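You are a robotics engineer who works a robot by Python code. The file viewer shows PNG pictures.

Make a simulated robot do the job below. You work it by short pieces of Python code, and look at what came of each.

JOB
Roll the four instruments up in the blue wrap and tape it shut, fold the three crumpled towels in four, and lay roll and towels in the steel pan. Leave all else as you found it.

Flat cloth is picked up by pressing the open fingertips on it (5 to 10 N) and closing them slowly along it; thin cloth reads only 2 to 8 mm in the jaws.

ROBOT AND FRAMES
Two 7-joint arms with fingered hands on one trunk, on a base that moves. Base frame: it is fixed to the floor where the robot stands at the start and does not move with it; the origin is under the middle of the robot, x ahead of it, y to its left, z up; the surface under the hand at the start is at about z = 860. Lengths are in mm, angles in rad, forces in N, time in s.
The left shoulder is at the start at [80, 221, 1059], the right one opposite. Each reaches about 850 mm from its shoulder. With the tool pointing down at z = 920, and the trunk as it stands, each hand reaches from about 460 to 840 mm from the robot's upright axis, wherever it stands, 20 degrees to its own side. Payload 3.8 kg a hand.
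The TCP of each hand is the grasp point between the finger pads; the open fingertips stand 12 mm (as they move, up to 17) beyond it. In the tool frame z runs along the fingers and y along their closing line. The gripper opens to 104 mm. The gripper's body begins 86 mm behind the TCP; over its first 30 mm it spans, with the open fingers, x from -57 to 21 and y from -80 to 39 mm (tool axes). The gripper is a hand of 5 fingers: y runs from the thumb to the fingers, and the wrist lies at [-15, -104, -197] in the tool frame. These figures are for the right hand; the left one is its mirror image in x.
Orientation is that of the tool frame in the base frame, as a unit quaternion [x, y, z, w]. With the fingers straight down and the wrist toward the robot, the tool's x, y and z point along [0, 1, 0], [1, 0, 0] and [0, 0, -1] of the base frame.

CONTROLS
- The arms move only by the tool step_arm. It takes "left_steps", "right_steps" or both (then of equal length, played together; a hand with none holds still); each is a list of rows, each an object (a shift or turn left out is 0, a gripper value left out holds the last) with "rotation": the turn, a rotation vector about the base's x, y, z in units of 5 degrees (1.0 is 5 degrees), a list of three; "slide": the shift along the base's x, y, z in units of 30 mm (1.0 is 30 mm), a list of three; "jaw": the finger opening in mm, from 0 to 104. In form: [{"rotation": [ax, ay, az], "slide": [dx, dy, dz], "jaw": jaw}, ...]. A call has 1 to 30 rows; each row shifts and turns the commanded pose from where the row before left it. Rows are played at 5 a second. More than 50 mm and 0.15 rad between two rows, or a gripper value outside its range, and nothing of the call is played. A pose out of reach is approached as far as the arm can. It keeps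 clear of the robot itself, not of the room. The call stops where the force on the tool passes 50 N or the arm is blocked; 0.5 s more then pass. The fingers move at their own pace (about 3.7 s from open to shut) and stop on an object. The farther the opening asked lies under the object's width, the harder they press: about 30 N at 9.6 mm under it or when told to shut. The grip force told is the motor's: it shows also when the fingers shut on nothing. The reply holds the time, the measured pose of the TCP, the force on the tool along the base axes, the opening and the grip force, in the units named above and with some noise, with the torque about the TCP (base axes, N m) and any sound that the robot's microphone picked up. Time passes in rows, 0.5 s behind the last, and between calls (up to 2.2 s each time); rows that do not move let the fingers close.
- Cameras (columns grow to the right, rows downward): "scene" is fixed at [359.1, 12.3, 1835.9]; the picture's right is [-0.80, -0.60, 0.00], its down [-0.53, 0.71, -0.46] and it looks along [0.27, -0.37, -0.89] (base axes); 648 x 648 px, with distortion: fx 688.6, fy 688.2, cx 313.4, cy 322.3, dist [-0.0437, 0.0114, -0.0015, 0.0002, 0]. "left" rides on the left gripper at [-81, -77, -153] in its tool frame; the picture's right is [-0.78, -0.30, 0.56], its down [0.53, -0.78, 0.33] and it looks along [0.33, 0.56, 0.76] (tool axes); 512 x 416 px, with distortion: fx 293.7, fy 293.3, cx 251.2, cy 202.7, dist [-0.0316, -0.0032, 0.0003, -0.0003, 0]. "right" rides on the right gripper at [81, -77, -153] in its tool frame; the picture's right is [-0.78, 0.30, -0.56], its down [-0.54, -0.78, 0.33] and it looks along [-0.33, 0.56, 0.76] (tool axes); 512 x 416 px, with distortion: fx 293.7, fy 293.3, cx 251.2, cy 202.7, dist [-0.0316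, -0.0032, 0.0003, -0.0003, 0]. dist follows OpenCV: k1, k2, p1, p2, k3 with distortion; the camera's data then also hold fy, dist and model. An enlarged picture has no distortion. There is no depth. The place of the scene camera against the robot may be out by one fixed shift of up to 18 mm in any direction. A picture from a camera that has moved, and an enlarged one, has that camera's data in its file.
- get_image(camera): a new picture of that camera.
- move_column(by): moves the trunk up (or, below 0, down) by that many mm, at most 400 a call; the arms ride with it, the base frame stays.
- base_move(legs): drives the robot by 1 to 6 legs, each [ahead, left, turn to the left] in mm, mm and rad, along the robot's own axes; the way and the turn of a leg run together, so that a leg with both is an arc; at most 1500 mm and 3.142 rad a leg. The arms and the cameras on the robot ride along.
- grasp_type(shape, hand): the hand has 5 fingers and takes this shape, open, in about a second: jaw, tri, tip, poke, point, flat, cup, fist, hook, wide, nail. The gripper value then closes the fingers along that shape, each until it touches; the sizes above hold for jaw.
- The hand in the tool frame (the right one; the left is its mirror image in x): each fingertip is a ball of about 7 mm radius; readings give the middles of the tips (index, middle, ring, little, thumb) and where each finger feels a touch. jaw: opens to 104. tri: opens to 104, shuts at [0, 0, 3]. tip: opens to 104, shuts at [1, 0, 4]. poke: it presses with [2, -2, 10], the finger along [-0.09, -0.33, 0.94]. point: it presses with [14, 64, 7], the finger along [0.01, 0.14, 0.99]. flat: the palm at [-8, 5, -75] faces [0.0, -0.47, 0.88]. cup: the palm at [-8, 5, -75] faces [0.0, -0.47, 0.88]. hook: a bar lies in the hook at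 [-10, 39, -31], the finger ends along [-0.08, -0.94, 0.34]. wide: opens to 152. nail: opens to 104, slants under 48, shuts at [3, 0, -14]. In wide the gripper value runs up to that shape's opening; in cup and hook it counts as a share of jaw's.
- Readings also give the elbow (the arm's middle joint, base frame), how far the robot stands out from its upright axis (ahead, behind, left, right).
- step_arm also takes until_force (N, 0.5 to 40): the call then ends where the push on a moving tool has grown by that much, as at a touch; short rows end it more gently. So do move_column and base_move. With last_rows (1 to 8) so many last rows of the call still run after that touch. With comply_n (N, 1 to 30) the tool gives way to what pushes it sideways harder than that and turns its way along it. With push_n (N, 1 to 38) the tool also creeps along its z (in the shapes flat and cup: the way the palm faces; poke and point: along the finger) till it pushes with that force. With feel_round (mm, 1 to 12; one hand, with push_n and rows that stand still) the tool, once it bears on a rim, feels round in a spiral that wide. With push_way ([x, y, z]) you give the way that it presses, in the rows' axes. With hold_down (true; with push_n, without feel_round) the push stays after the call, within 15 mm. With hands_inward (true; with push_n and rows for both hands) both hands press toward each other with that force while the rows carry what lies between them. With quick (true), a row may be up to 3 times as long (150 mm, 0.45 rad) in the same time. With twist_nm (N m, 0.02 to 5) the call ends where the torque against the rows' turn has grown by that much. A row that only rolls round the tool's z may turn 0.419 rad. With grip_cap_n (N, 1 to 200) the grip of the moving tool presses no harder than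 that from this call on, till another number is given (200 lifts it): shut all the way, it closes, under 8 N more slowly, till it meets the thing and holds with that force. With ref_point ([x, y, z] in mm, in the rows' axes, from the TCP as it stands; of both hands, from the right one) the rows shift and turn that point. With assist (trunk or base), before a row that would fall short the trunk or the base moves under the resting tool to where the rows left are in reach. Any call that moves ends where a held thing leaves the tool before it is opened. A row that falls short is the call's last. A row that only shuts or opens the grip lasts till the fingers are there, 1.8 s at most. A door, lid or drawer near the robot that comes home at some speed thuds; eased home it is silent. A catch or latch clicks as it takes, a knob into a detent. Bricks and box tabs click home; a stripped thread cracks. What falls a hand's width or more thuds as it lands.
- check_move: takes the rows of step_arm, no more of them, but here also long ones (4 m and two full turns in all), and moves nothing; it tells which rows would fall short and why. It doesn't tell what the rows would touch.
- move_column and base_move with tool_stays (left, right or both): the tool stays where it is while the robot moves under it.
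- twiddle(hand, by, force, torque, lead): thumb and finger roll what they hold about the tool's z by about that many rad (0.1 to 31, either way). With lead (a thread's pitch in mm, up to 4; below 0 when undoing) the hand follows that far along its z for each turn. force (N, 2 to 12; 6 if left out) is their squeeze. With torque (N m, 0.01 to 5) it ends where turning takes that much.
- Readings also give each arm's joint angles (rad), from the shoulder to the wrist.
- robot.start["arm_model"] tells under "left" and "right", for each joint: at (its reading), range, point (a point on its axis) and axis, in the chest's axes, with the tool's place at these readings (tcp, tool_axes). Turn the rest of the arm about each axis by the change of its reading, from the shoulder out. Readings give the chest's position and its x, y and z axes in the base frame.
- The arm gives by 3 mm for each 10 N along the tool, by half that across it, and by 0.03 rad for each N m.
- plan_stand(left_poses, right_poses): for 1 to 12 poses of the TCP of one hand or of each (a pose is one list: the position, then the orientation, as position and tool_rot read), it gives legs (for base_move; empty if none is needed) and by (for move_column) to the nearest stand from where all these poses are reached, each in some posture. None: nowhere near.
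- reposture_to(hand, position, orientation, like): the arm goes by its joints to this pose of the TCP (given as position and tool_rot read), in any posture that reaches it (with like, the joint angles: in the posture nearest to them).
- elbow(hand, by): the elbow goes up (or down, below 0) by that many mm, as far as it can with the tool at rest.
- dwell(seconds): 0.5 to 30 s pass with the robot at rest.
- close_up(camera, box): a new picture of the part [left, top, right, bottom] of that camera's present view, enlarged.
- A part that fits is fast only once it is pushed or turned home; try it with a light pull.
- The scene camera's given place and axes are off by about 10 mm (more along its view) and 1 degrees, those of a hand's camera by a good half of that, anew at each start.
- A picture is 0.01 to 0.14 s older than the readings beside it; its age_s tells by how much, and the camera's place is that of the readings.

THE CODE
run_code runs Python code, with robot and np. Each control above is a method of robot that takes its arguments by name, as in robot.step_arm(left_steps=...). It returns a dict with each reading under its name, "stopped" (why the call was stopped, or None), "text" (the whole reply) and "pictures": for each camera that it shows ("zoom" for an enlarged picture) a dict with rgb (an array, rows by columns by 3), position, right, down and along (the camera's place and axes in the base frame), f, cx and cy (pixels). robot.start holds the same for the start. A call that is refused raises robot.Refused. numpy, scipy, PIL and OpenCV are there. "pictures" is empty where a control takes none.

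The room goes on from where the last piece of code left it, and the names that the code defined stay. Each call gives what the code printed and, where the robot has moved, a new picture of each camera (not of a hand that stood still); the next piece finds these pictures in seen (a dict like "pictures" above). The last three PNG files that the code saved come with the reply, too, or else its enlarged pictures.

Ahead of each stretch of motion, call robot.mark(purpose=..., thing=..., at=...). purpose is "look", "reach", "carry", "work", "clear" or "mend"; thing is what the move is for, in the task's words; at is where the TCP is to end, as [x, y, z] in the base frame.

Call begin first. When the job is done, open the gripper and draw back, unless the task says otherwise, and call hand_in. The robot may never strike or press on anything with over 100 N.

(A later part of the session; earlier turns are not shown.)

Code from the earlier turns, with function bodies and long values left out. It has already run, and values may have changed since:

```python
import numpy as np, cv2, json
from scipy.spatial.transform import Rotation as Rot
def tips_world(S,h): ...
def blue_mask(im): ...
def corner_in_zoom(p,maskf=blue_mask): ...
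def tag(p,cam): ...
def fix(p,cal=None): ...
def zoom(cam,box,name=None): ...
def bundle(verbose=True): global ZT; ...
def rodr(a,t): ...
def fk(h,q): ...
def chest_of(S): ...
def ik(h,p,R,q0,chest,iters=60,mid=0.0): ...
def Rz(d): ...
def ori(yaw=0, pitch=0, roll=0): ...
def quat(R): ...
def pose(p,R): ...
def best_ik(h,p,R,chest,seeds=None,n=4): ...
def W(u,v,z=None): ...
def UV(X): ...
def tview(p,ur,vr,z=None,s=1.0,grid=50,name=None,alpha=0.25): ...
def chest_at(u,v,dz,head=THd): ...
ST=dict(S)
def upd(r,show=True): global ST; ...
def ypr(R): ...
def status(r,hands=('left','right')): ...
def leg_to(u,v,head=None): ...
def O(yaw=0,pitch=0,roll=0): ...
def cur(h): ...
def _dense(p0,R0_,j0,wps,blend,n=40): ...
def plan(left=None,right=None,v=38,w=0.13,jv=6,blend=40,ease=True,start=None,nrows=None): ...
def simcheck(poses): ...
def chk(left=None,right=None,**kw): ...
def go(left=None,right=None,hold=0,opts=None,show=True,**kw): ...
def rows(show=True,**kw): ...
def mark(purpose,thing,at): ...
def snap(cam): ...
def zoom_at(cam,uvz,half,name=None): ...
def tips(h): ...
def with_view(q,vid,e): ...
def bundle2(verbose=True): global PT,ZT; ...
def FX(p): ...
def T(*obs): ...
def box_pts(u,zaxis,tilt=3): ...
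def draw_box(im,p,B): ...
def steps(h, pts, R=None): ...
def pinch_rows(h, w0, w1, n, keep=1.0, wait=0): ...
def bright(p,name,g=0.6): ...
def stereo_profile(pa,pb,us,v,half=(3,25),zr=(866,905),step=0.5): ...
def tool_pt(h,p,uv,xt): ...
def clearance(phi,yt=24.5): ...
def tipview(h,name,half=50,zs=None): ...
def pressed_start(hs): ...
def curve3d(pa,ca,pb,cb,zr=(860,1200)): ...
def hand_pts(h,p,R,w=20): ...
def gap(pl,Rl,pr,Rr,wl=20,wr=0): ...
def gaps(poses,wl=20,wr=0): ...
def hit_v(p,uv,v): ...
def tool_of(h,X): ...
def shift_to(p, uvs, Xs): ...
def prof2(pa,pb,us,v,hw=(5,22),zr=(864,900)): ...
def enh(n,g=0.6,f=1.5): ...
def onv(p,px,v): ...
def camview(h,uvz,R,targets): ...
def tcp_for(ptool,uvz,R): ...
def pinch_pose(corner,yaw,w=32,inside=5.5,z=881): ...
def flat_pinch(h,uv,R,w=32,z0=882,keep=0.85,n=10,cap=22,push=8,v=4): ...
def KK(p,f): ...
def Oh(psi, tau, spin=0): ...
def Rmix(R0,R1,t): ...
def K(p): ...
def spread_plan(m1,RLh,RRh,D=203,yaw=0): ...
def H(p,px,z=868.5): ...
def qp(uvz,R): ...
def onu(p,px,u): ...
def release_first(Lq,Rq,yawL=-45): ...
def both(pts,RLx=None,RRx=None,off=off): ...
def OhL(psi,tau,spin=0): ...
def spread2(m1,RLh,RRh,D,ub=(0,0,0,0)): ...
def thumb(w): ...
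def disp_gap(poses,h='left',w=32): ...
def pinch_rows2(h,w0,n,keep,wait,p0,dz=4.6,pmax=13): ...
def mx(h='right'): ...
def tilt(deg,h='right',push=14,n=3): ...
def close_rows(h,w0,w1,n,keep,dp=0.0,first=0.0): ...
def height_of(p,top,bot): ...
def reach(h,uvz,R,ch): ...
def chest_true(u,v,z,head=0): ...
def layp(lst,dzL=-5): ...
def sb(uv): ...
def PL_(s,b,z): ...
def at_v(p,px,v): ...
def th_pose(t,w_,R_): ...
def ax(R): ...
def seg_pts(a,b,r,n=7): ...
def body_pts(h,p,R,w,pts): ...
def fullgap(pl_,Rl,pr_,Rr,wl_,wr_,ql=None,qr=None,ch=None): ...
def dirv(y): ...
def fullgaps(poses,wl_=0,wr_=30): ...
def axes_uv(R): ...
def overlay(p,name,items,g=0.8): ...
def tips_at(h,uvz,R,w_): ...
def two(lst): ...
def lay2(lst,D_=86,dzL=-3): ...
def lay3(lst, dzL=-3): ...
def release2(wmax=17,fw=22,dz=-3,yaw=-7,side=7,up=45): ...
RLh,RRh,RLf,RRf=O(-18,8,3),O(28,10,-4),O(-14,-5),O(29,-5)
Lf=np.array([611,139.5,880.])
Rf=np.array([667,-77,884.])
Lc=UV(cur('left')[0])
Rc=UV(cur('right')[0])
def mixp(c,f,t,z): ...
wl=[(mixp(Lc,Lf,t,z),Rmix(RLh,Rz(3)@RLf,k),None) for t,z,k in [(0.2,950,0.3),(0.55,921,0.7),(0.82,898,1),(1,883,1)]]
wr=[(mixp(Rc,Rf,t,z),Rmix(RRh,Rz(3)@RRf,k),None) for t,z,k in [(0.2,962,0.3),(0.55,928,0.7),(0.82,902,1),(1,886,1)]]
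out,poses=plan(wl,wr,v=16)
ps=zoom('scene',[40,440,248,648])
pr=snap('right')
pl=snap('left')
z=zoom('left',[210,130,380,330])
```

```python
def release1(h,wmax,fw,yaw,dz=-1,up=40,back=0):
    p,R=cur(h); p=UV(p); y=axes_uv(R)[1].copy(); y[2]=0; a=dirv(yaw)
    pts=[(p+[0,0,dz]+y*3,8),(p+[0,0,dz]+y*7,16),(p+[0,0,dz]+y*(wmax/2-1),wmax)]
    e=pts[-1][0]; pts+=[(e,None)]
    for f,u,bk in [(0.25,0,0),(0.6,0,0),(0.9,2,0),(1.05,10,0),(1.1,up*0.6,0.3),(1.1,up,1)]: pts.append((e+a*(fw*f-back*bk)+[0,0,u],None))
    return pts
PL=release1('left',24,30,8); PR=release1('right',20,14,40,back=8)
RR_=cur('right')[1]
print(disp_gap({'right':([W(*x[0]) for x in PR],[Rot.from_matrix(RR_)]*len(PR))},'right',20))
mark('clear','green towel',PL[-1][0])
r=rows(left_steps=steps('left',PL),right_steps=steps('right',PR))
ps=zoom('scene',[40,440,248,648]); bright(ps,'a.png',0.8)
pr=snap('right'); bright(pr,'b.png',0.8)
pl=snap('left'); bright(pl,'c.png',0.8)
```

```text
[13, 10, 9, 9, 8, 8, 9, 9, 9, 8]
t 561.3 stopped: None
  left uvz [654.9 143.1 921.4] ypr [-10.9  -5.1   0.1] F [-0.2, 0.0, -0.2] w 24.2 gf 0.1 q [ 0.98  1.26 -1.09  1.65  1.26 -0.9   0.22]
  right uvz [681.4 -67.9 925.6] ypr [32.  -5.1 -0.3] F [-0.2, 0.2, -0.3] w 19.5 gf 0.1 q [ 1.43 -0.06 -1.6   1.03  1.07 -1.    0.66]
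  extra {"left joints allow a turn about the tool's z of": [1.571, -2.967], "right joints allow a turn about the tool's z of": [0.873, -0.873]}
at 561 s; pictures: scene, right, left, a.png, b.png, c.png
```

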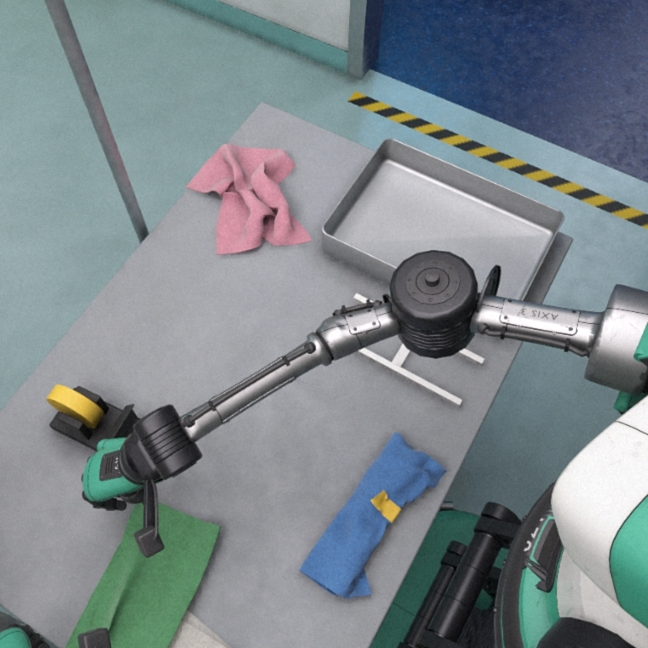

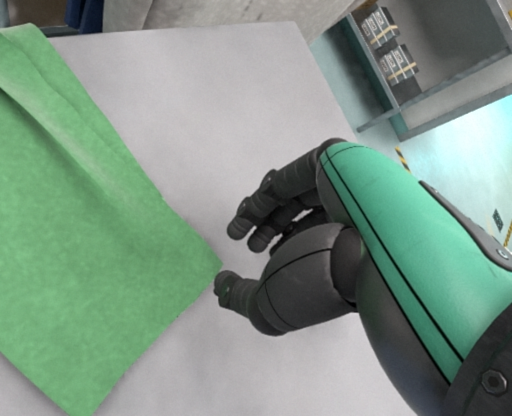

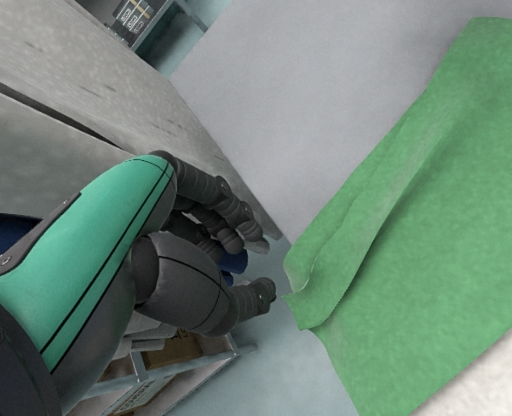

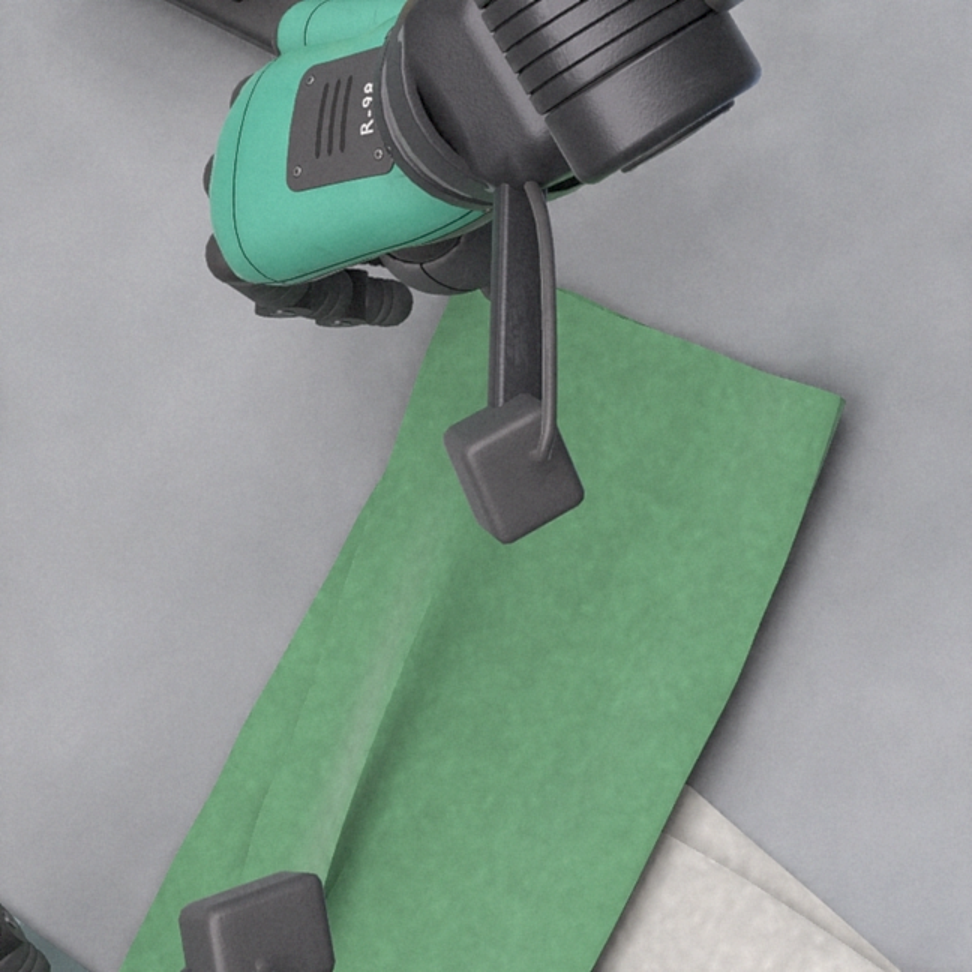

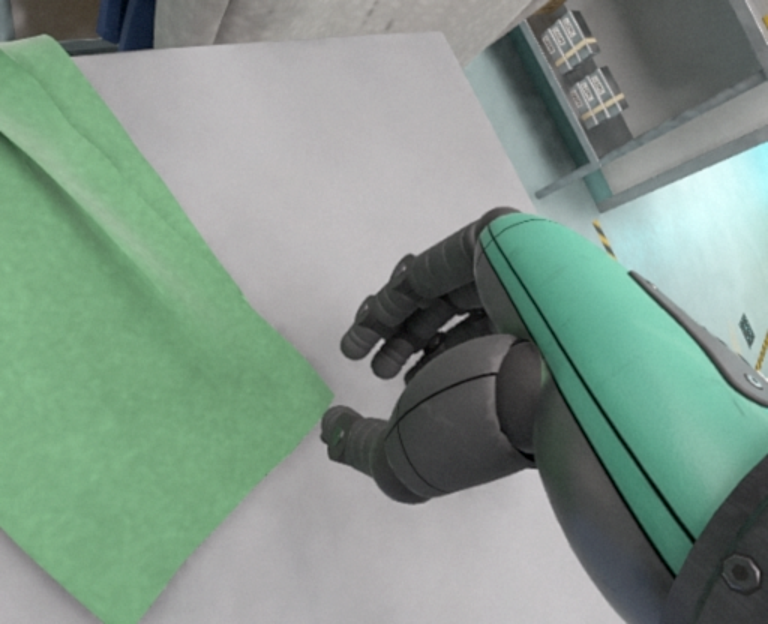

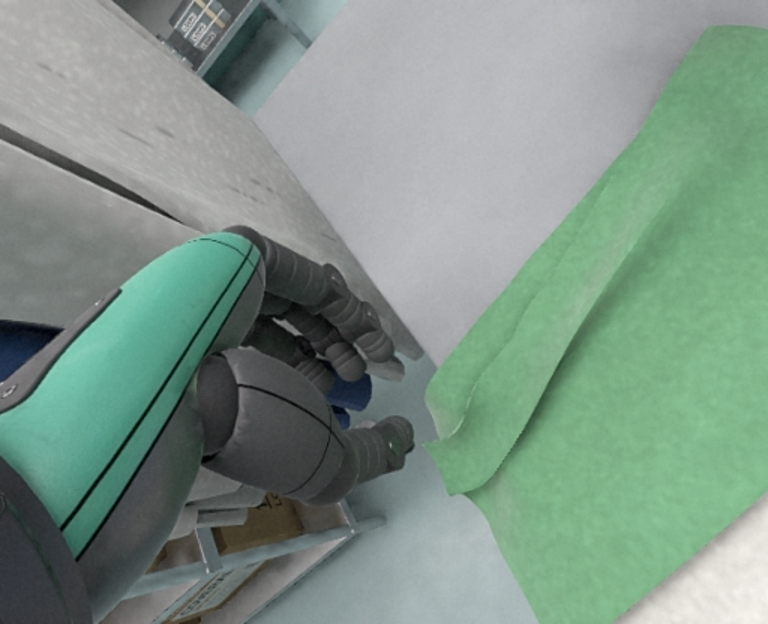

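```python
zl=zoom('left',[240,200,400,360]); bright(zl,'a.png',0.7)
zr=zoom('right',[0,0,130,106]); bright(zr,'b.png',0.8)
zs=zoom('scene',[30,400,160,530]); bright(zs,'c.png',0.8)
```

```text
at 561 s; pictures: a.png, b.png, c.png
```

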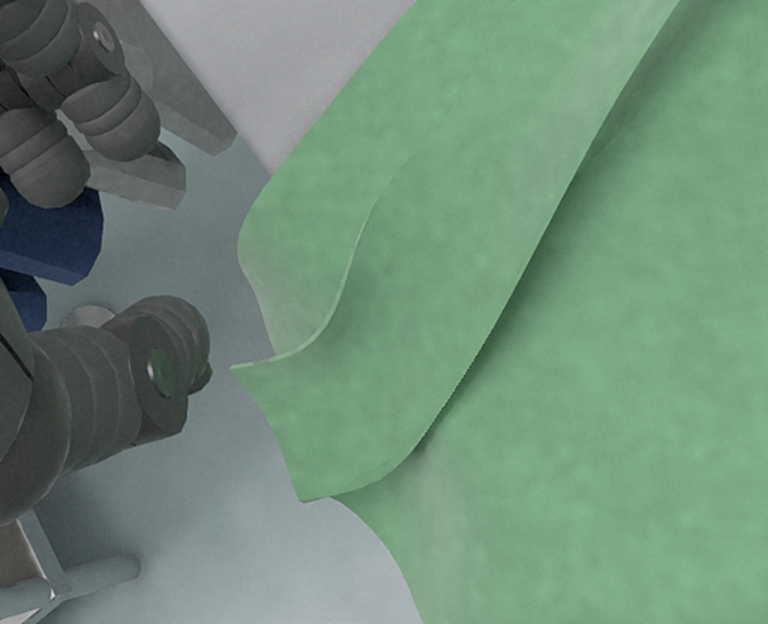

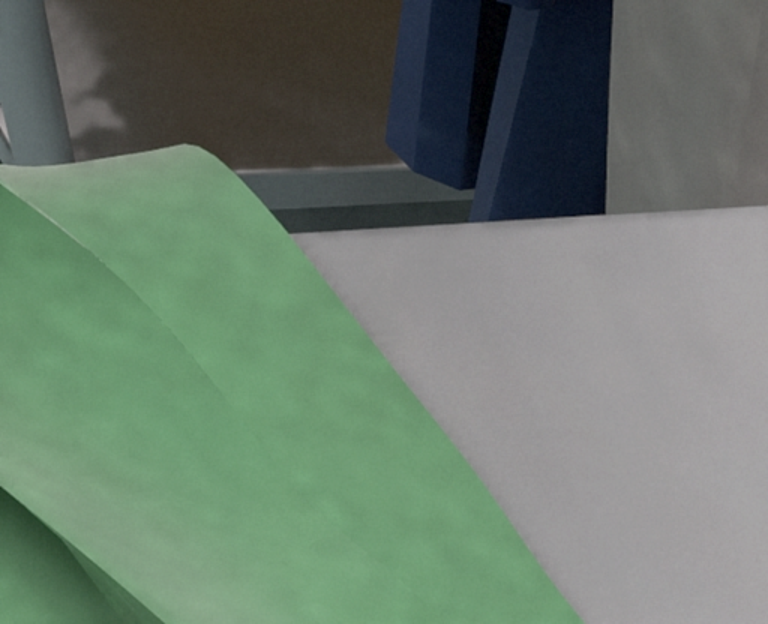

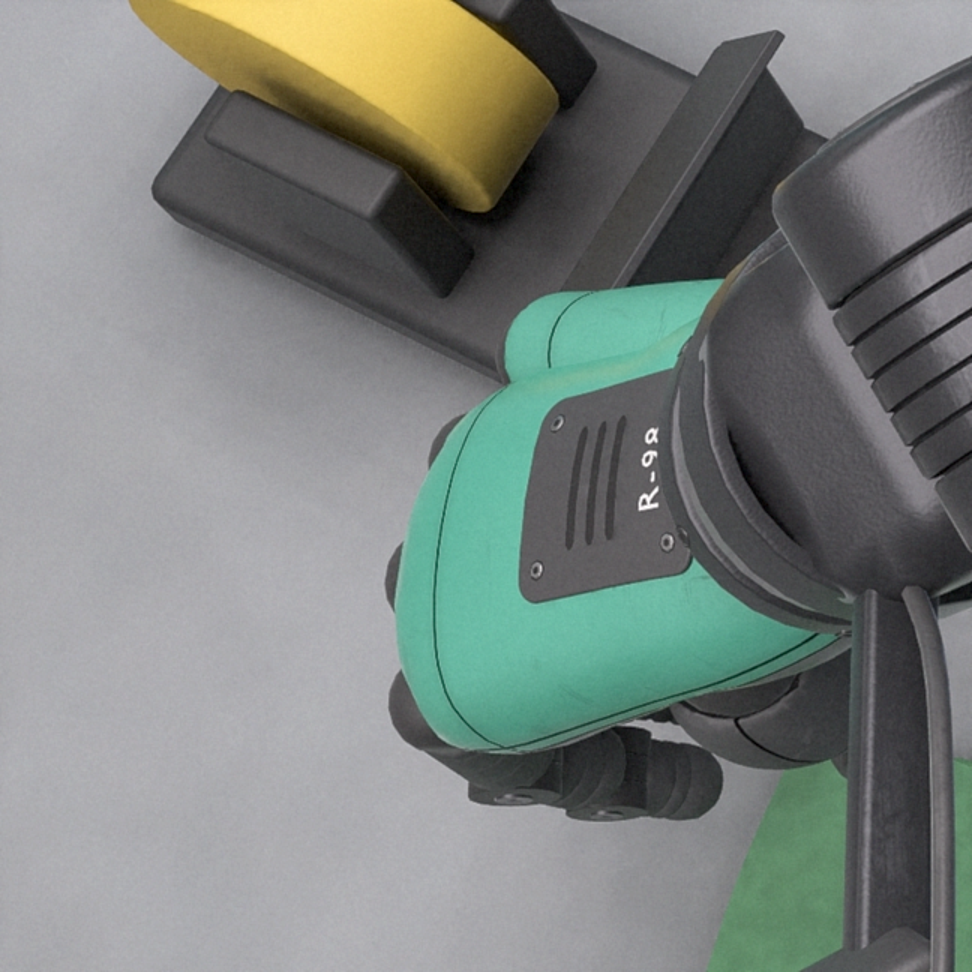

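```python
for nm,p in [('low edge@table',(273,175)),('low bend',(238,245)),('low',(275,352)),('top corner',(231,368)),('top edge',(325,325)),('top edge2',(370,210)),('pleat end',(302,501)),('ridge',(425,440)),('ridge2',(575,178)),('left edge',(420,620))]:
    print(nm,[H(zl,K(p),z) for z in (860,870,880)])
print(T((zl,K((238,245))),(zr,K((195,146)))), T((zl,K((273,175))),(zr,K((290,234)))))
```

```text
low edge@table [array([668.4, 132.4]), array([664.3, 129.7]), array([660.3, 127. ])]
low bend [array([661.6, 148. ]), array([657.9, 144.6]), array([654.1, 141.2])]
low [array([639. , 154.3]), array([636.2, 150.6]), array([633.5, 146.9])]
top corner [array([642.2, 164.5]), array([639.3, 160.4]), array([636.5, 156.3])]
top edge [array([636.8, 142.1]), array([634.1, 138.9]), array([631.5, 135.8])]
top edge2 [array([648.9, 120.2]), array([645.7, 118. ]), array([642.5, 115.9])]
pleat end [array([613.3, 166.6]), array([611.7, 162.4]), array([610.1, 158.2])]
ridge [array([608.6, 138.7]), array([607.2, 135.7]), array([605.8, 132.7])]
ridge2 [array([628.6,  85.4]), array([626.3,  84.8]), array([624.1,  84.2])]
left edge [array([585.3, 159.1]), array([584.9, 155.2]), array([584.6, 151.3])]
(array([654.5, 143.8, 869.1]), array([3.5, 3.5])) (array([658.8, 127.5, 874. ]), array([3.8, 3.8]))
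at 561 s; pictures: none, as the robot has not moved
```

```python
Rl=cur('left')[1]
seq=[(622,136,912),(606,126,900),(600,121,888),(604,120,882),(613,121,880),(623,122,880),(633,124,880),(642,126,881),(648,132,890),(650,146,904)]
pts=[th_pose(np.array(t,float),24,Rl) for t in seq]; pts=[(p,None,R_) for p,w_,R_ in pts]
mark('work','green towel',pts[-3][0])
r=rows(left_steps=steps('left',pts))
zl=zoom('left',[220,130,480,341]); bright(zl,'a.png',0.7)
zr=zoom('right',[0,0,200,162]); bright(zr,'b.png',0.8)
```

```text
t 563.6 stopped: None
  left uvz [668.4 142.5 906.1] ypr [-10.9  -5.2   0.1] F [-0.4, 0.1, -0.3] w 24.2 gf 0.1 q [ 1.    1.2  -1.13  1.57  1.25 -0.88  0.19]
  extra {"left joints allow a turn about the tool's z of": [1.396, -2.618]}
at 564 s; pictures: scene, left, a.png, b.png
```

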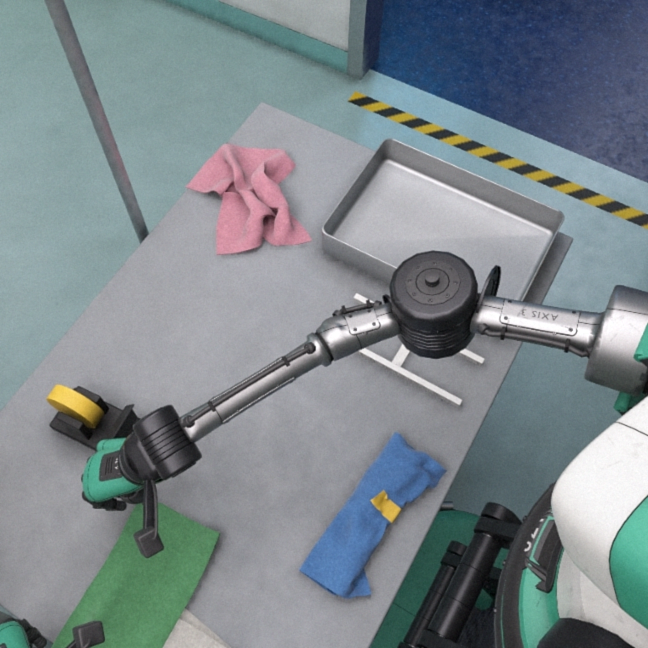

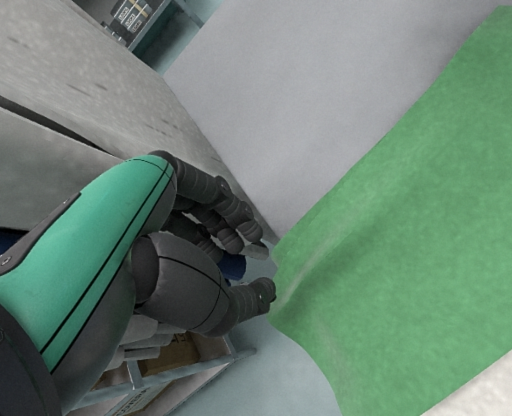

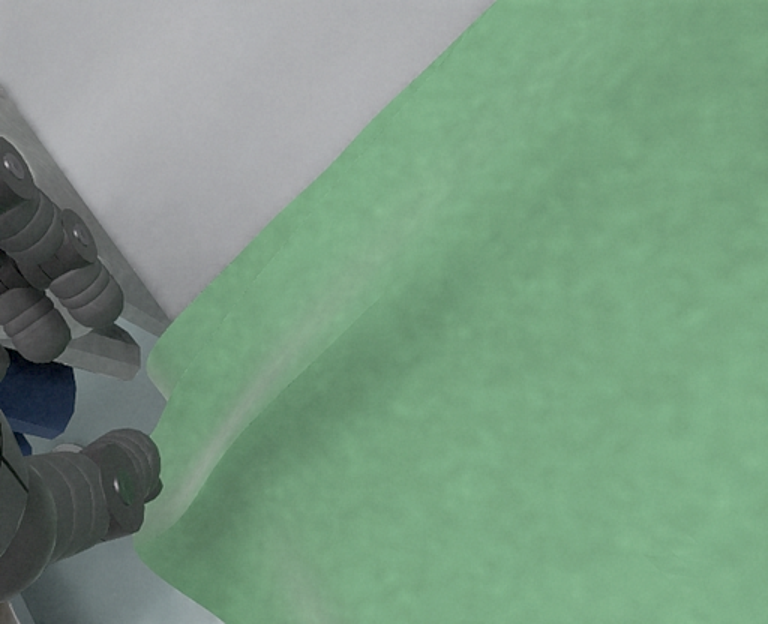

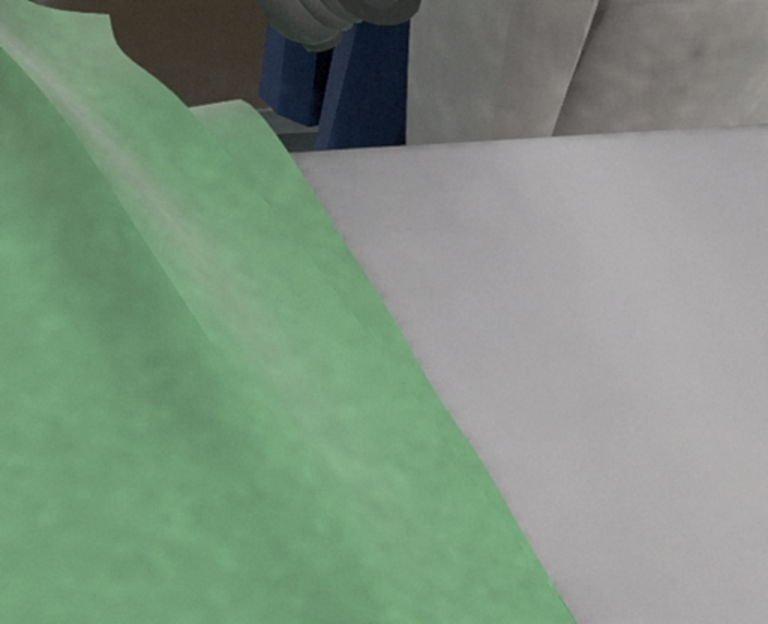

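```python
for nm,p in [('low edge@table',(170,322)),('low bend',(147,365)),('top edge',(168,400)),('top edge2',(215,315)),('ridge end',(135,545)),('left edge',(220,620))]:
    print(nm,[H(zl,K(p),z) for z in (860,870,880)])
for nm,p in [('low edge@table',(290,152)),('low bend',(243,101)),('top corner',(110,14)),('top edge',(190,108))]:
    print('R',nm,[H(zr,K(p),z) for z in (860,870,880,890)])
pl=snap('left'); print([H(pl,p,z) for p,z in [((335,395),878),((420,414),884),((510,350),882)]])
ch=chest_of(ST)
for yw,pt in [(-60,45),(-55,45),(-50,45),(-60,35),(-50,55),(-45,60),(-50,70)]:
    R_=O(yw,pt); print(yw,pt,reach('left',tcp_for(thumb(30),(650,144,840),R_),R_,ch),reach('left',tcp_for(thumb(0),(650,138,868),R_),R_,ch))
```

```text
low edge@table [array([686.7, 133.6]), array([682.1, 130.6]), array([677.6, 127.7])]
low bend [array([681.6, 146.2]), array([677.3, 142.6]), array([673., 139.])]
top edge [array([670. , 146.7]), array([666.3, 143.1]), array([662.5, 139.4])]
top edge2 [array([679.4, 122.2]), array([675.2, 119.7]), array([671. , 117.3])]
ridge end [array([645.9, 176.6]), array([643.3, 171.5]), array([640.7, 166.5])]
left edge [array([619.3, 166.6]), array([618., 162.]), array([616.7, 157.4])]
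R low edge@table [array([676.9, 137. ]), array([673.1, 129.3]), array([669.3, 121.5]), array([665.6, 113.8])]
R low bend [array([673.1, 149. ]), array([669.5, 140.7]), array([665.9, 132.4]), array([662.3, 124.1])]
R top corner [array([657.5, 168.3]), array([654.6, 159.1]), array([651.7, 150. ]), array([648.8, 140.8])]
R top edge [array([662.7, 147.6]), array([659.6, 139.3]), array([656.5, 131.1]), array([653.3, 122.9])]
[array([581.9, 154.2]), array([555.9, 118.3]), array([558.1,  66.4])]
-60 45 (0.58, 608) (0.63, 598)
-55 45 (0.74, 594) (0.77, 582)
-50 45 (0.87, 579) (0.9, 566)
-60 35 (0.75, 590) (0.77, 579)
-50 55 (0.69, 599) (0.74, 587)
-45 60 (0.73, 595) (0.78, 582)
-50 70 (-14.95, 633) (0.26, 621)
at 564 s; pictures: none, as the robot has not moved
```

```python
Rq=O(-53,47); pre=th_pose(np.array([630,186,848.]),34,Rq)
wl=[((664,172,910),O(-38,8),None),((655,182,893),O(-52,26),30),(pre[0],Rq,34)]
wr=[((668,-72,985),O(30,0,5),None),((600,-140,1070),Rmix(O(30,0,5),Oh(25,18,-10),0.55),None),((535,-180,1100),Oh(20,15,-15),40)]
out,poses=plan(wl,wr,w=0.12); print(fullgaps(poses,30,30),disp_gap(poses,'right',24)); chk(wl,wr,w=0.12)
```

```text
([51, 65, 94, 126, 160, 186, 198, 212, 226, 242, 258, 274, 290, 302, 311, 319, 327, 310, 290, 270, 251, 241], [0.46, 0.3]) [7, 7, 10, 20, 30, 40, 53, 66, 80, 93, 106, 120, 133, 147, 158, 169, 180, 191, 201, 212, 223, 228]
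 sim left err 0.0 margin 0.5 q [ 0.43  0.63  0.22  0.75  1.96 -1.5  -1.8 ] elbow [ 270.  167. 1027.]
 sim right err 0.0 margin 0.3 q [ 0.22  0.01 -1.15  2.13 -1.31 -1.57  2.16] elbow [ 218. -427.  947.]
 rows 21
every row is in reach
left fingertips at the last pose, as now bent (base frame): [[627.0, 213.0, 879.0], [640.0, 225.0, 879.0], [651.0, 238.0, 881.0], [657.0, 253.0, 892.0], [614.0, 238.0, 851.0]]
right fingertips at the last pose, as now bent (base frame): [[560.0, -144.0, 1109.0], [558.0, -150.0, 1093.0], [553.0, -158.0, 1078.0], [542.0, -170.0, 1069.0], [542.0, -117.0, 1095.0]]
at 564 s; pictures: scene
```

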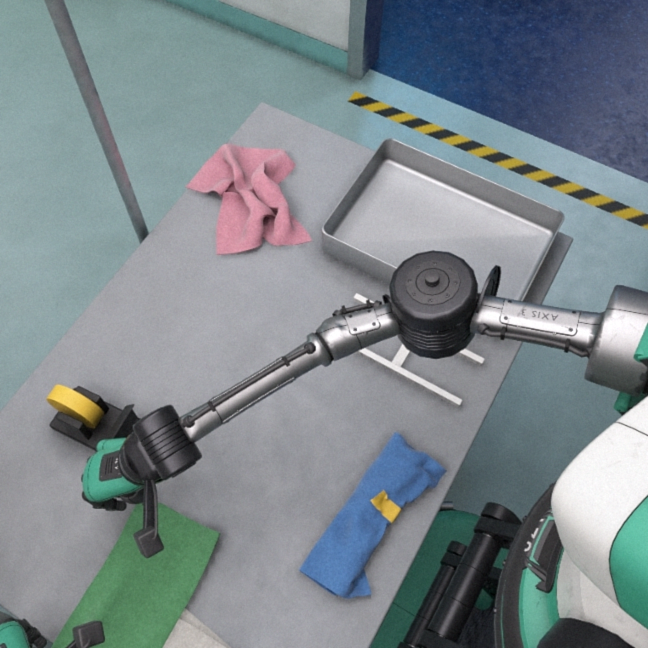

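```python
pre=th_pose(np.array([624,194,850.]),42,Rq)
wl=[((664,175,912),O(-38,8),None),((652,186,898),O(-52,26),34),(pre[0],Rq,42)]
mark('reach','green towel',(652,143,874))
r=go(left=wl,right=wr,w=0.12,hold=1)
pl=snap('left'); bright(pl,'a.png',0.7)
zl=zoom('left',[220,170,400,316]); bright(zl,'b.png',0.6)
print(tips('left'),UV(pl['position']))
```

```text
t 568.5 stopped: None
  left uvz [634.6 179.9 872.4] ypr [-53.   47.    0.1] F [1.1, 0.6, -1.5] w 40.6 gf 0.1 q [ 0.44  0.88 -0.35  0.77  2.57 -1.35 -1.92]
  right uvz [ 534.9 -181.  1099.6] ypr [-66.4  14.8  74.8] F [-0.8, -0.6, -1.1] w 38.6 gf 0.0 q [ 0.74  0.16 -1.44  2.13 -0.94 -2.01  2.38]
  extra {"left joints allow a turn about the tool's z of": [0.349, -1.396], "right joints allow a turn about the tool's z of": [0.873, -4.014]}
[[642.7 159.2 890.1]
 [656.7 168.5 889.5]
 [668.2 182.2 893.8]
 [674.7 195.3 902.7]
 [624.1 193.8 848.9]] [471.11442896 261.42426212 920.7       ]
at 568 s; pictures: scene, right, left, a.png, b.png
```

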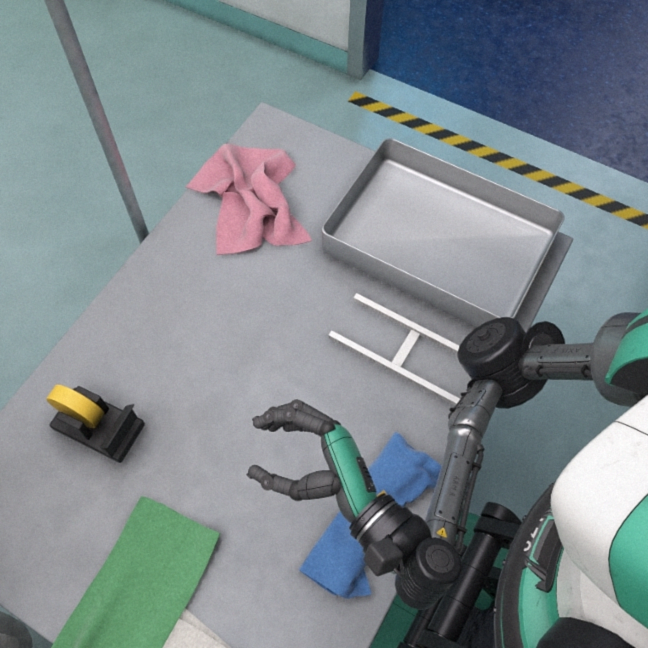

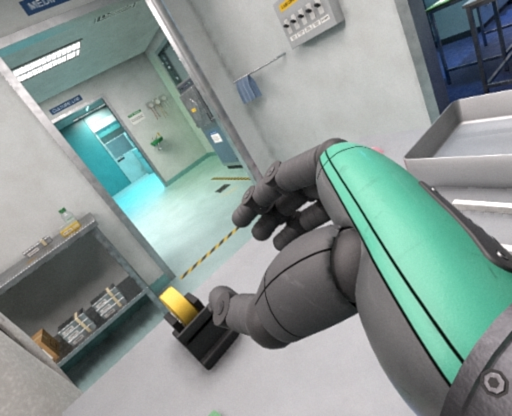

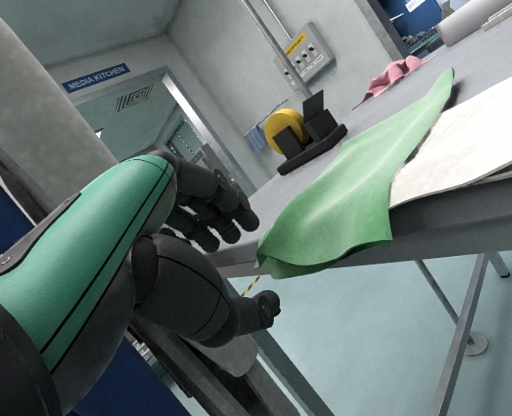

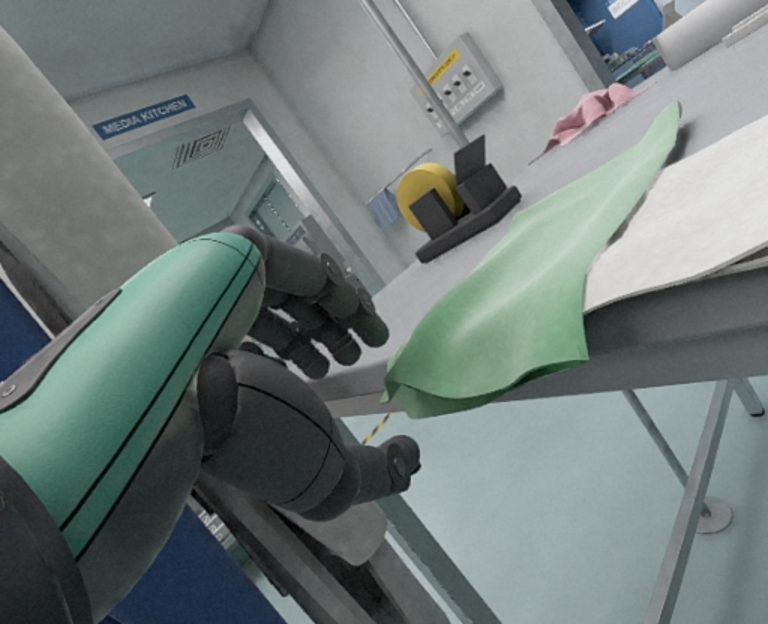

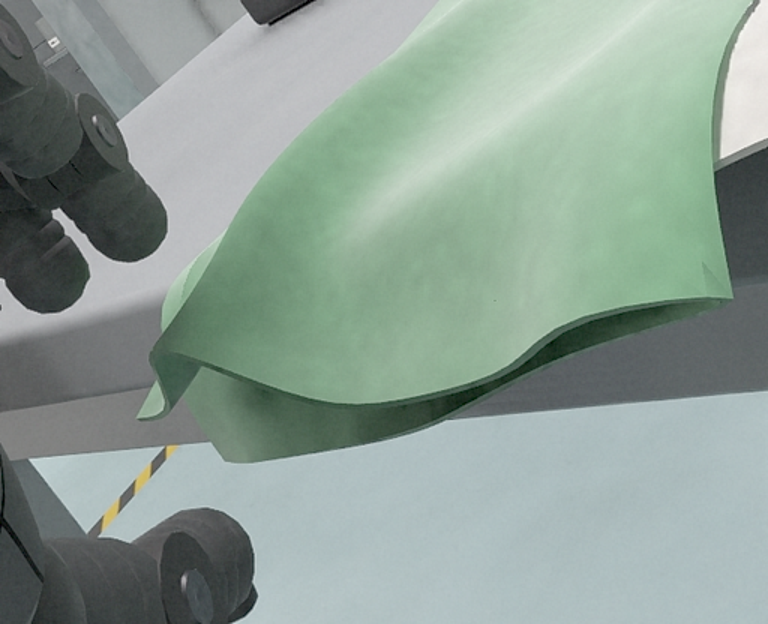

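```python
print('top corner',T((zl,K((138,419))),(zr,K((110,14)))))
for nm,p in [('low corner',(226,461)),('low edge',(330,452)),('low edge2',(440,421)),('top ridge end',(175,352)),('top edge',(350,404)),('fold corner',(732,297)),('low far edge',(188,402))]:
    print(nm,[onv(zl,K(p),v).round(0) for v in (140,148,156,165)])
print('table top edge',onv(zl,K((20,345)),131),onv(zl,K((750,148)),131),'bottom',onv(zl,K((600,405)),131),onv(zl,K((30,405)),131))
```

```text
top corner (array([658.7, 171. , 858.7]), array([1.2, 1.2]))
low corner [array([704., 140., 823.]), array([689., 148., 830.]), array([673., 156., 836.]), array([656., 165., 844.])]
low edge [array([667., 140., 824.]), array([654., 148., 830.]), array([641., 156., 837.]), array([626., 165., 844.])]
low edge2 [array([632., 140., 829.]), array([621., 148., 835.]), array([610., 156., 841.]), array([598., 165., 848.])]
top ridge end [array([692., 140., 853.]), array([678., 148., 857.]), array([663., 156., 862.]), array([646., 165., 867.])]
top edge [array([651., 140., 834.]), array([639., 148., 840.]), array([627., 156., 846.]), array([614., 165., 853.])]
fold corner [array([567., 140., 844.]), array([560., 148., 849.]), array([554., 156., 854.]), array([547., 165., 860.])]
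low far edge [array([701., 140., 840.]), array([686., 148., 845.]), array([671., 156., 851.]), array([653., 165., 857.])]
table top edge [775.6 131.  859.1] [559.  131.  859.1] bottom [607.3 131.  822.3] [796.7 131.  840. ]
at 568 s; pictures: none, as the robot has not moved
```

```python
Rq=O(-50,48)
seq=[((626,184,834),52),((632,170,822),62),((640,155,819),64),((647,143,820),64),((645,146,828),56),((643,153,835),48),((641,159,845),40),((641,161,854),32),((641,161,859),24),((641,161,860),16),((641,161,861),8),((641,161,862),0)]
pts=[th_pose(np.array(t,float),w_,Rq) for t,w_ in seq]
for p,w_,R_ in pts: print(p.round(0),w_,tips_at('left',p,R_,w_)[:2].round(0).tolist(),reach('left',p,R_,ch))
print(robot.check_move(left_steps=steps('left',pts))['text'])
```

```text
[639. 169. 861.] 52 [[650.0, 146.0, 883.0], [663.0, 157.0, 883.0]] (0.73, 591)
[647. 152. 852.] 62 [[660.0, 127.0, 878.0], [673.0, 138.0, 878.0]] (0.76, 591)
[655. 137. 850.] 64 [[669.0, 111.0, 877.0], [682.0, 122.0, 876.0]] (0.8, 589)
[662. 125. 851.] 64 [[676.0, 99.0, 878.0], [689.0, 110.0, 877.0]] (0.83, 586)
[658. 130. 856.] 56 [[671.0, 106.0, 880.0], [684.0, 117.0, 880.0]] (0.83, 584)
[655. 139. 860.] 48 [[665.0, 117.0, 881.0], [678.0, 128.0, 881.0]] (0.82, 584)
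[651. 147. 867.] 40 [[660.0, 127.0, 885.0], [673.0, 138.0, 885.0]] (0.81, 582)
[649. 151. 873.] 32 [[656.0, 133.0, 888.0], [670.0, 144.0, 888.0]] (0.81, 580)
[648. 153. 875.] 24 [[653.0, 138.0, 887.0], [666.0, 148.0, 887.0]] (0.81, 580)
[646. 155. 873.] 16 [[649.0, 142.0, 882.0], [663.0, 152.0, 882.0]] (0.8, 581)
[644. 157. 871.] 8 [[646.0, 146.0, 877.0], [659.0, 156.0, 877.0]] (0.79, 582)
[642. 159. 869.] 0 [[643.0, 150.0, 872.0], [656.0, 160.0, 872.0]] (0.78, 583)
every row is in reach
left fingertips at the last pose, as now bent (base frame): [[637.0, 195.0, 887.0], [649.0, 207.0, 887.0], [659.0, 221.0, 890.0], [664.0, 236.0, 899.0], [614.0, 227.0, 846.0]]
at 568 s; pictures: scene
```

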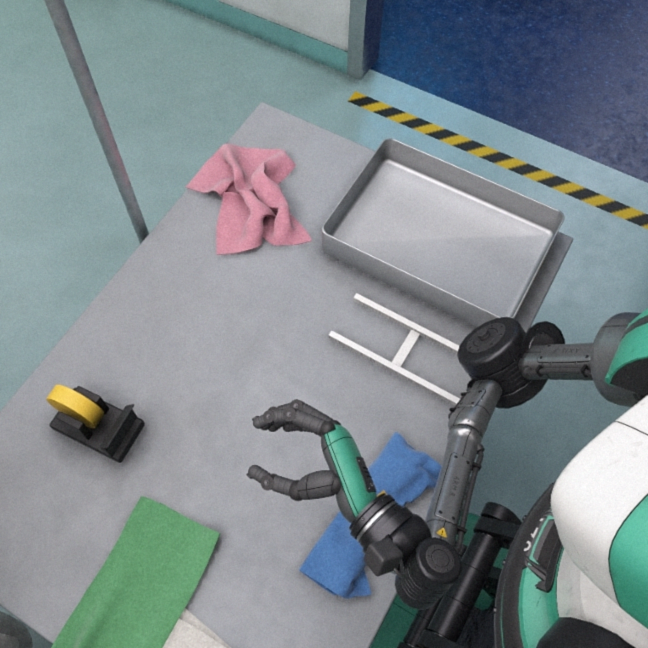

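```python
seq=[((624,192,846),47),((625,188,839),52),((627,182,832),57),((630,174,825),62),((635,164,820),67),((641,153,819),None),((647,143,820),None),((646,144,824),62),((645,147,830),57),((643,152,836),52),((642,156,842),47),((641,159,848),42),((641,160,853),37),((641,160,857),32)]
pts=[];wlast=41
for t,w_ in seq:
    wlast=w_ if w_ is not None else wlast; p,_,R_=th_pose(np.array(t,float),wlast,Rq); pts.append((p,w_,R_))
r=rows(left_steps=steps('left',pts))
zl=zoom('left',[200,170,380,316]); bright(zl,'a.png',0.6)
print(tips('left'))
```

```text
t 571.7 stopped: None
  left uvz [649.3 150.3 876.3] ypr [-50.   48.2  -0.3] F [0.9, 0.4, -1.6] w 33.5 gf 0.0 q [ 0.32  0.8  -0.17  0.94  2.45 -1.22 -1.85]
  extra {"left joints allow a turn about the tool's z of": [0.698, -1.396]}
[[656.  132.7 891.3]
 [670.7 142.8 892.1]
 [679.  156.1 892.5]
 [686.9 172.  902.1]
 [641.5 160.1 857.7]]
at 572 s; pictures: scene, left, a.png
```

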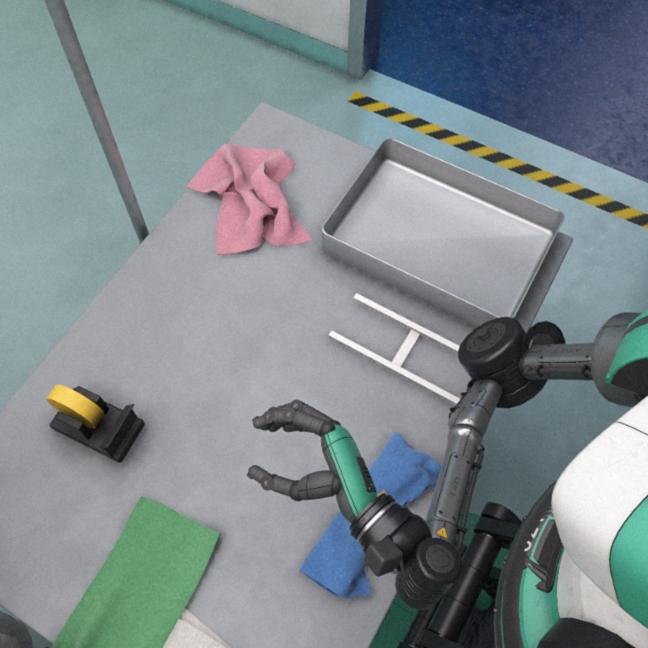

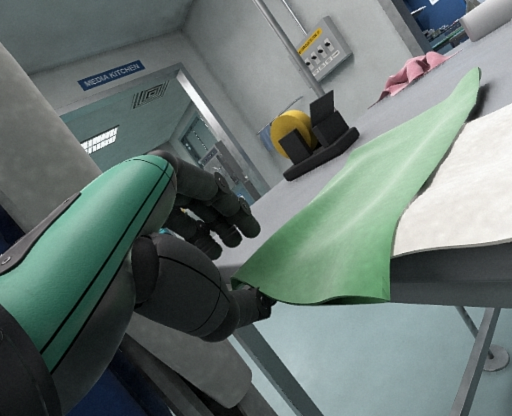

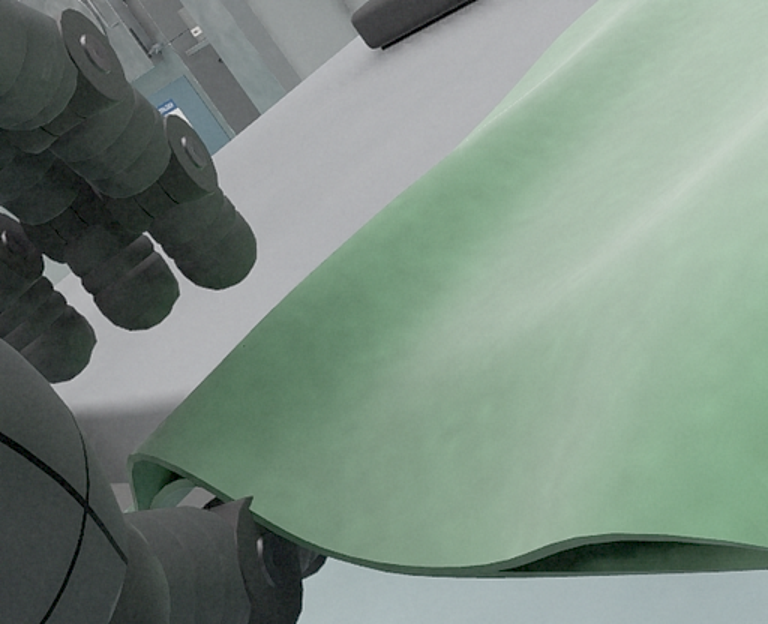

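```python
zl=zoom('left',[215,255,315,336]); bright(zl,'a.png',0.45)
```

```text
at 572 s; pictures: a.png
```

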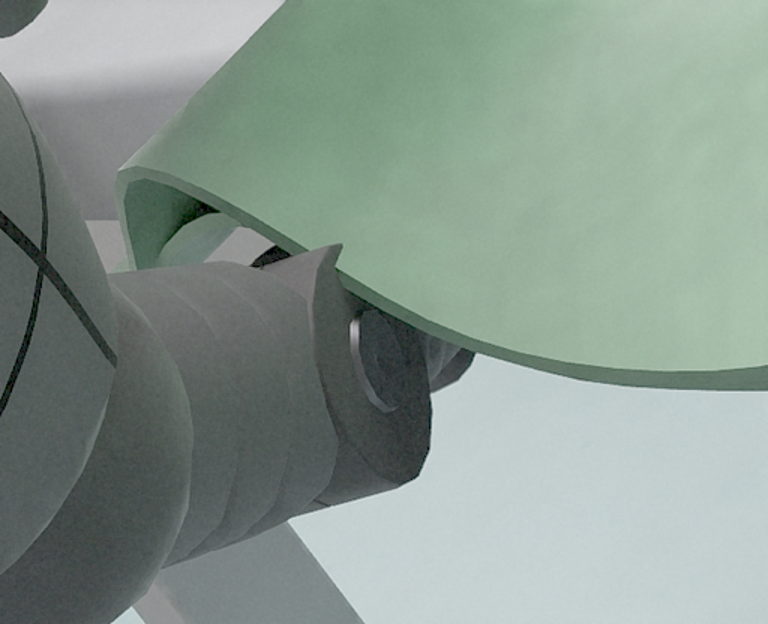

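```python
seq=[((642,159,858),27),((642.5,158.5,859),21),((643,158,860),15),((643,158,861),9),((643,158,862),3),((643,158,862),0)]
pts=[th_pose(np.array(t,float),w_,Rq) for t,w_ in seq]; e=pts[-1][0]; pts+=[(e,None,Rq)]*3+[(e+[0,-1,6],None,Rq),(e+[0,-4,18],None,Rq),(e+[0,-9,32],None,Rq)]
r=rows(left_steps=steps('left',pts),grip_cap_n=22)
pl=snap('left'); bright(pl,'a.png',0.7)
zl=zoom('left',[200,200,380,346]); bright(zl,'b.png',0.55)
```

```text
t 574.6 stopped: None
  left uvz [644.3 147.  901.3] ypr [-49.7  47.6  -0.1] F [1.1, 0.7, -1.6] w 0.0 gf 22.5 q [ 0.23  0.84 -0.09  1.1   2.43 -1.16 -1.76]
  extra {"left joints allow a turn about the tool's z of": [1.571, -1.396]}
at 575 s; pictures: scene, left, a.png, b.png
```

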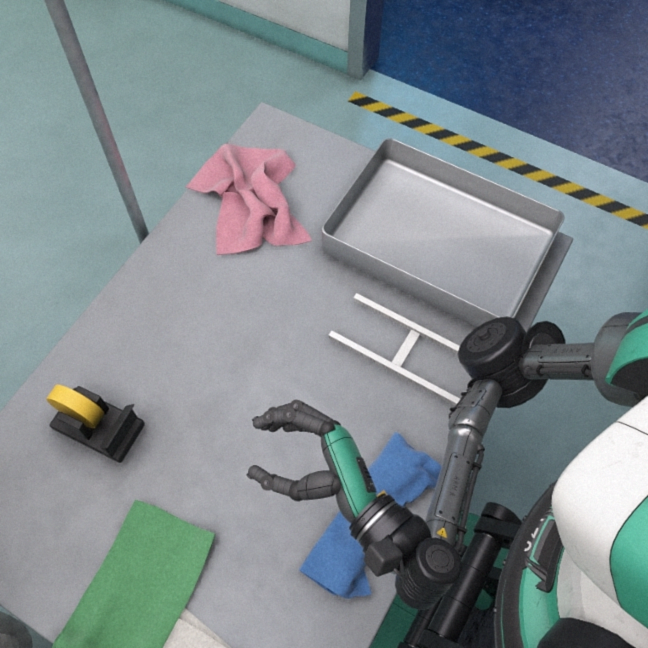

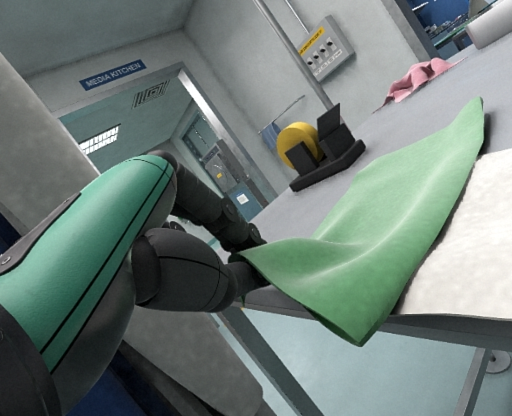

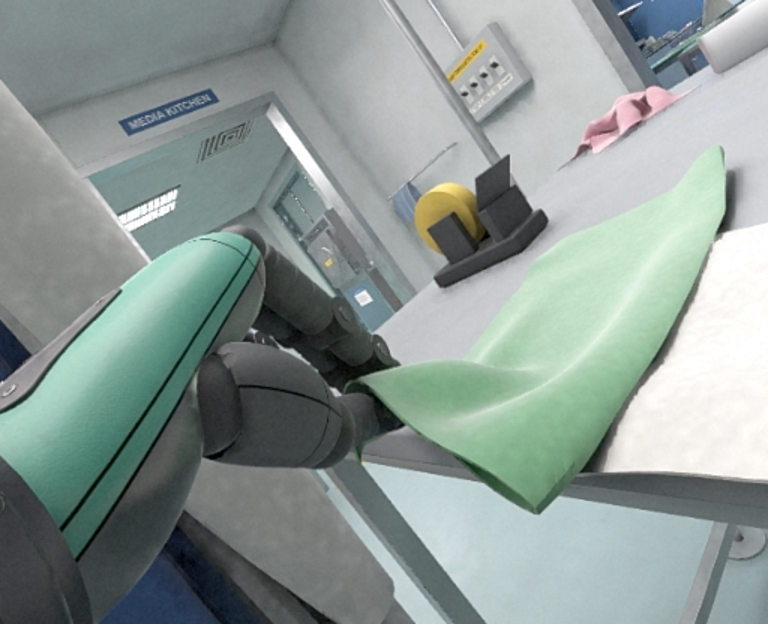

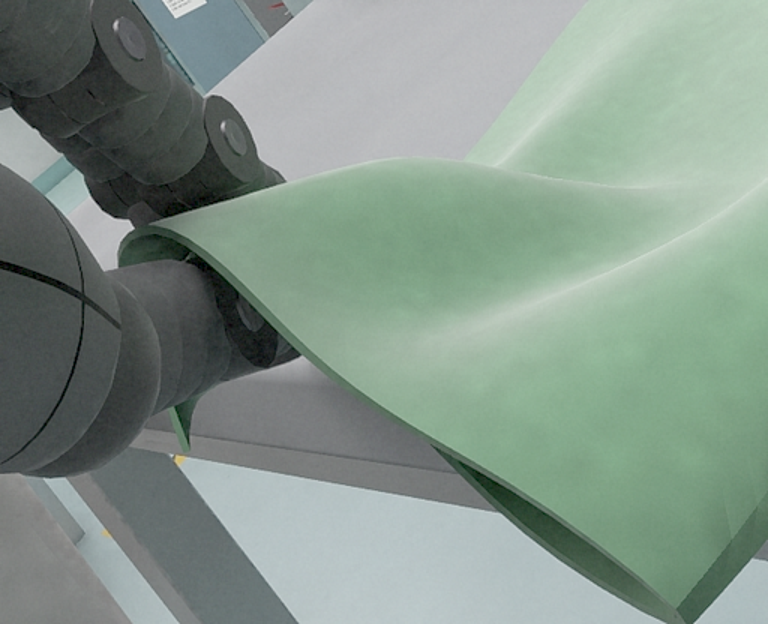

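```python
wl=[((654,118,965),O(-46,38,0),None),((662,65,1040),O(-38,24,4),None),((664,-10,1115),O(-20,10,8),None),((655,-85,1155),O(12,5,5),None),((648,-118,1160),O(40,5,0),None)]
out,poses=plan(wl,None,v=28,w=0.11); print(fullgaps(poses,0,40)); chk(wl,None,v=28,w=0.11)
```

```text
([272, 266, 268, 271, 263, 232, 204, 177, 149, 129, 120, 121, 129, 137, 131, 126, 122, 116, 110, 105, 101, 99], [0.25, 0.33])
 sim left err 0.0 margin 0.09 q [ 1.92  0.54 -1.57  1.77  1.13 -1.89  1.79] elbow [ 414.  115. 1309.]
 rows 21
every row is in reach
left fingertips at the last pose, as now bent (base frame): [[664.0, -61.0, 1156.0], [655.0, -53.0, 1155.0], [637.0, -42.0, 1159.0], [626.0, -30.0, 1172.0], [651.0, -68.0, 1155.0]]
at 575 s; pictures: scene
```

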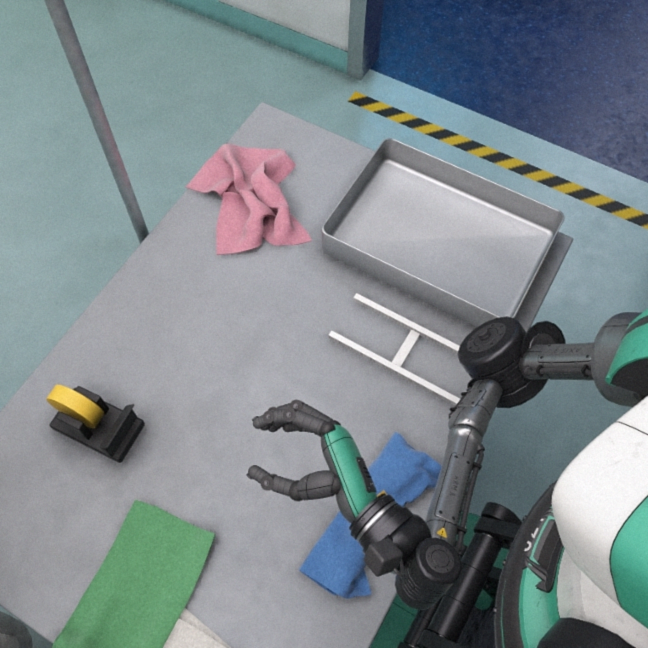

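```python
mark('work','green towel',wl[-1][0])
r=go(left=wl,v=26,w=0.10,hold=4)
zr=zoom('right',[0,120,340,396]); bright(zr,'a.png',0.7)
zl=zoom('left',[200,170,500,414]); bright(zl,'b.png',0.8)
```

```text
t 580.1 stopped: None
  left uvz [ 647.6 -117.3 1160.2] ypr [39.6  5.3  0. ] F [0.0, 0.4, -0.5] w 0.0 gf 21.6 q [ 1.74  0.53 -1.37  1.78  0.96 -2.01  1.71]
  extra {'left_mean force': [0.03, 0.46, -0.5], 'right_mean force': [-0.66, -0.46, -1.3], "left joints allow a turn about the tool's z of": [3.316, -1.571]}
at 580 s; pictures: scene, left, a.png, b.png
```

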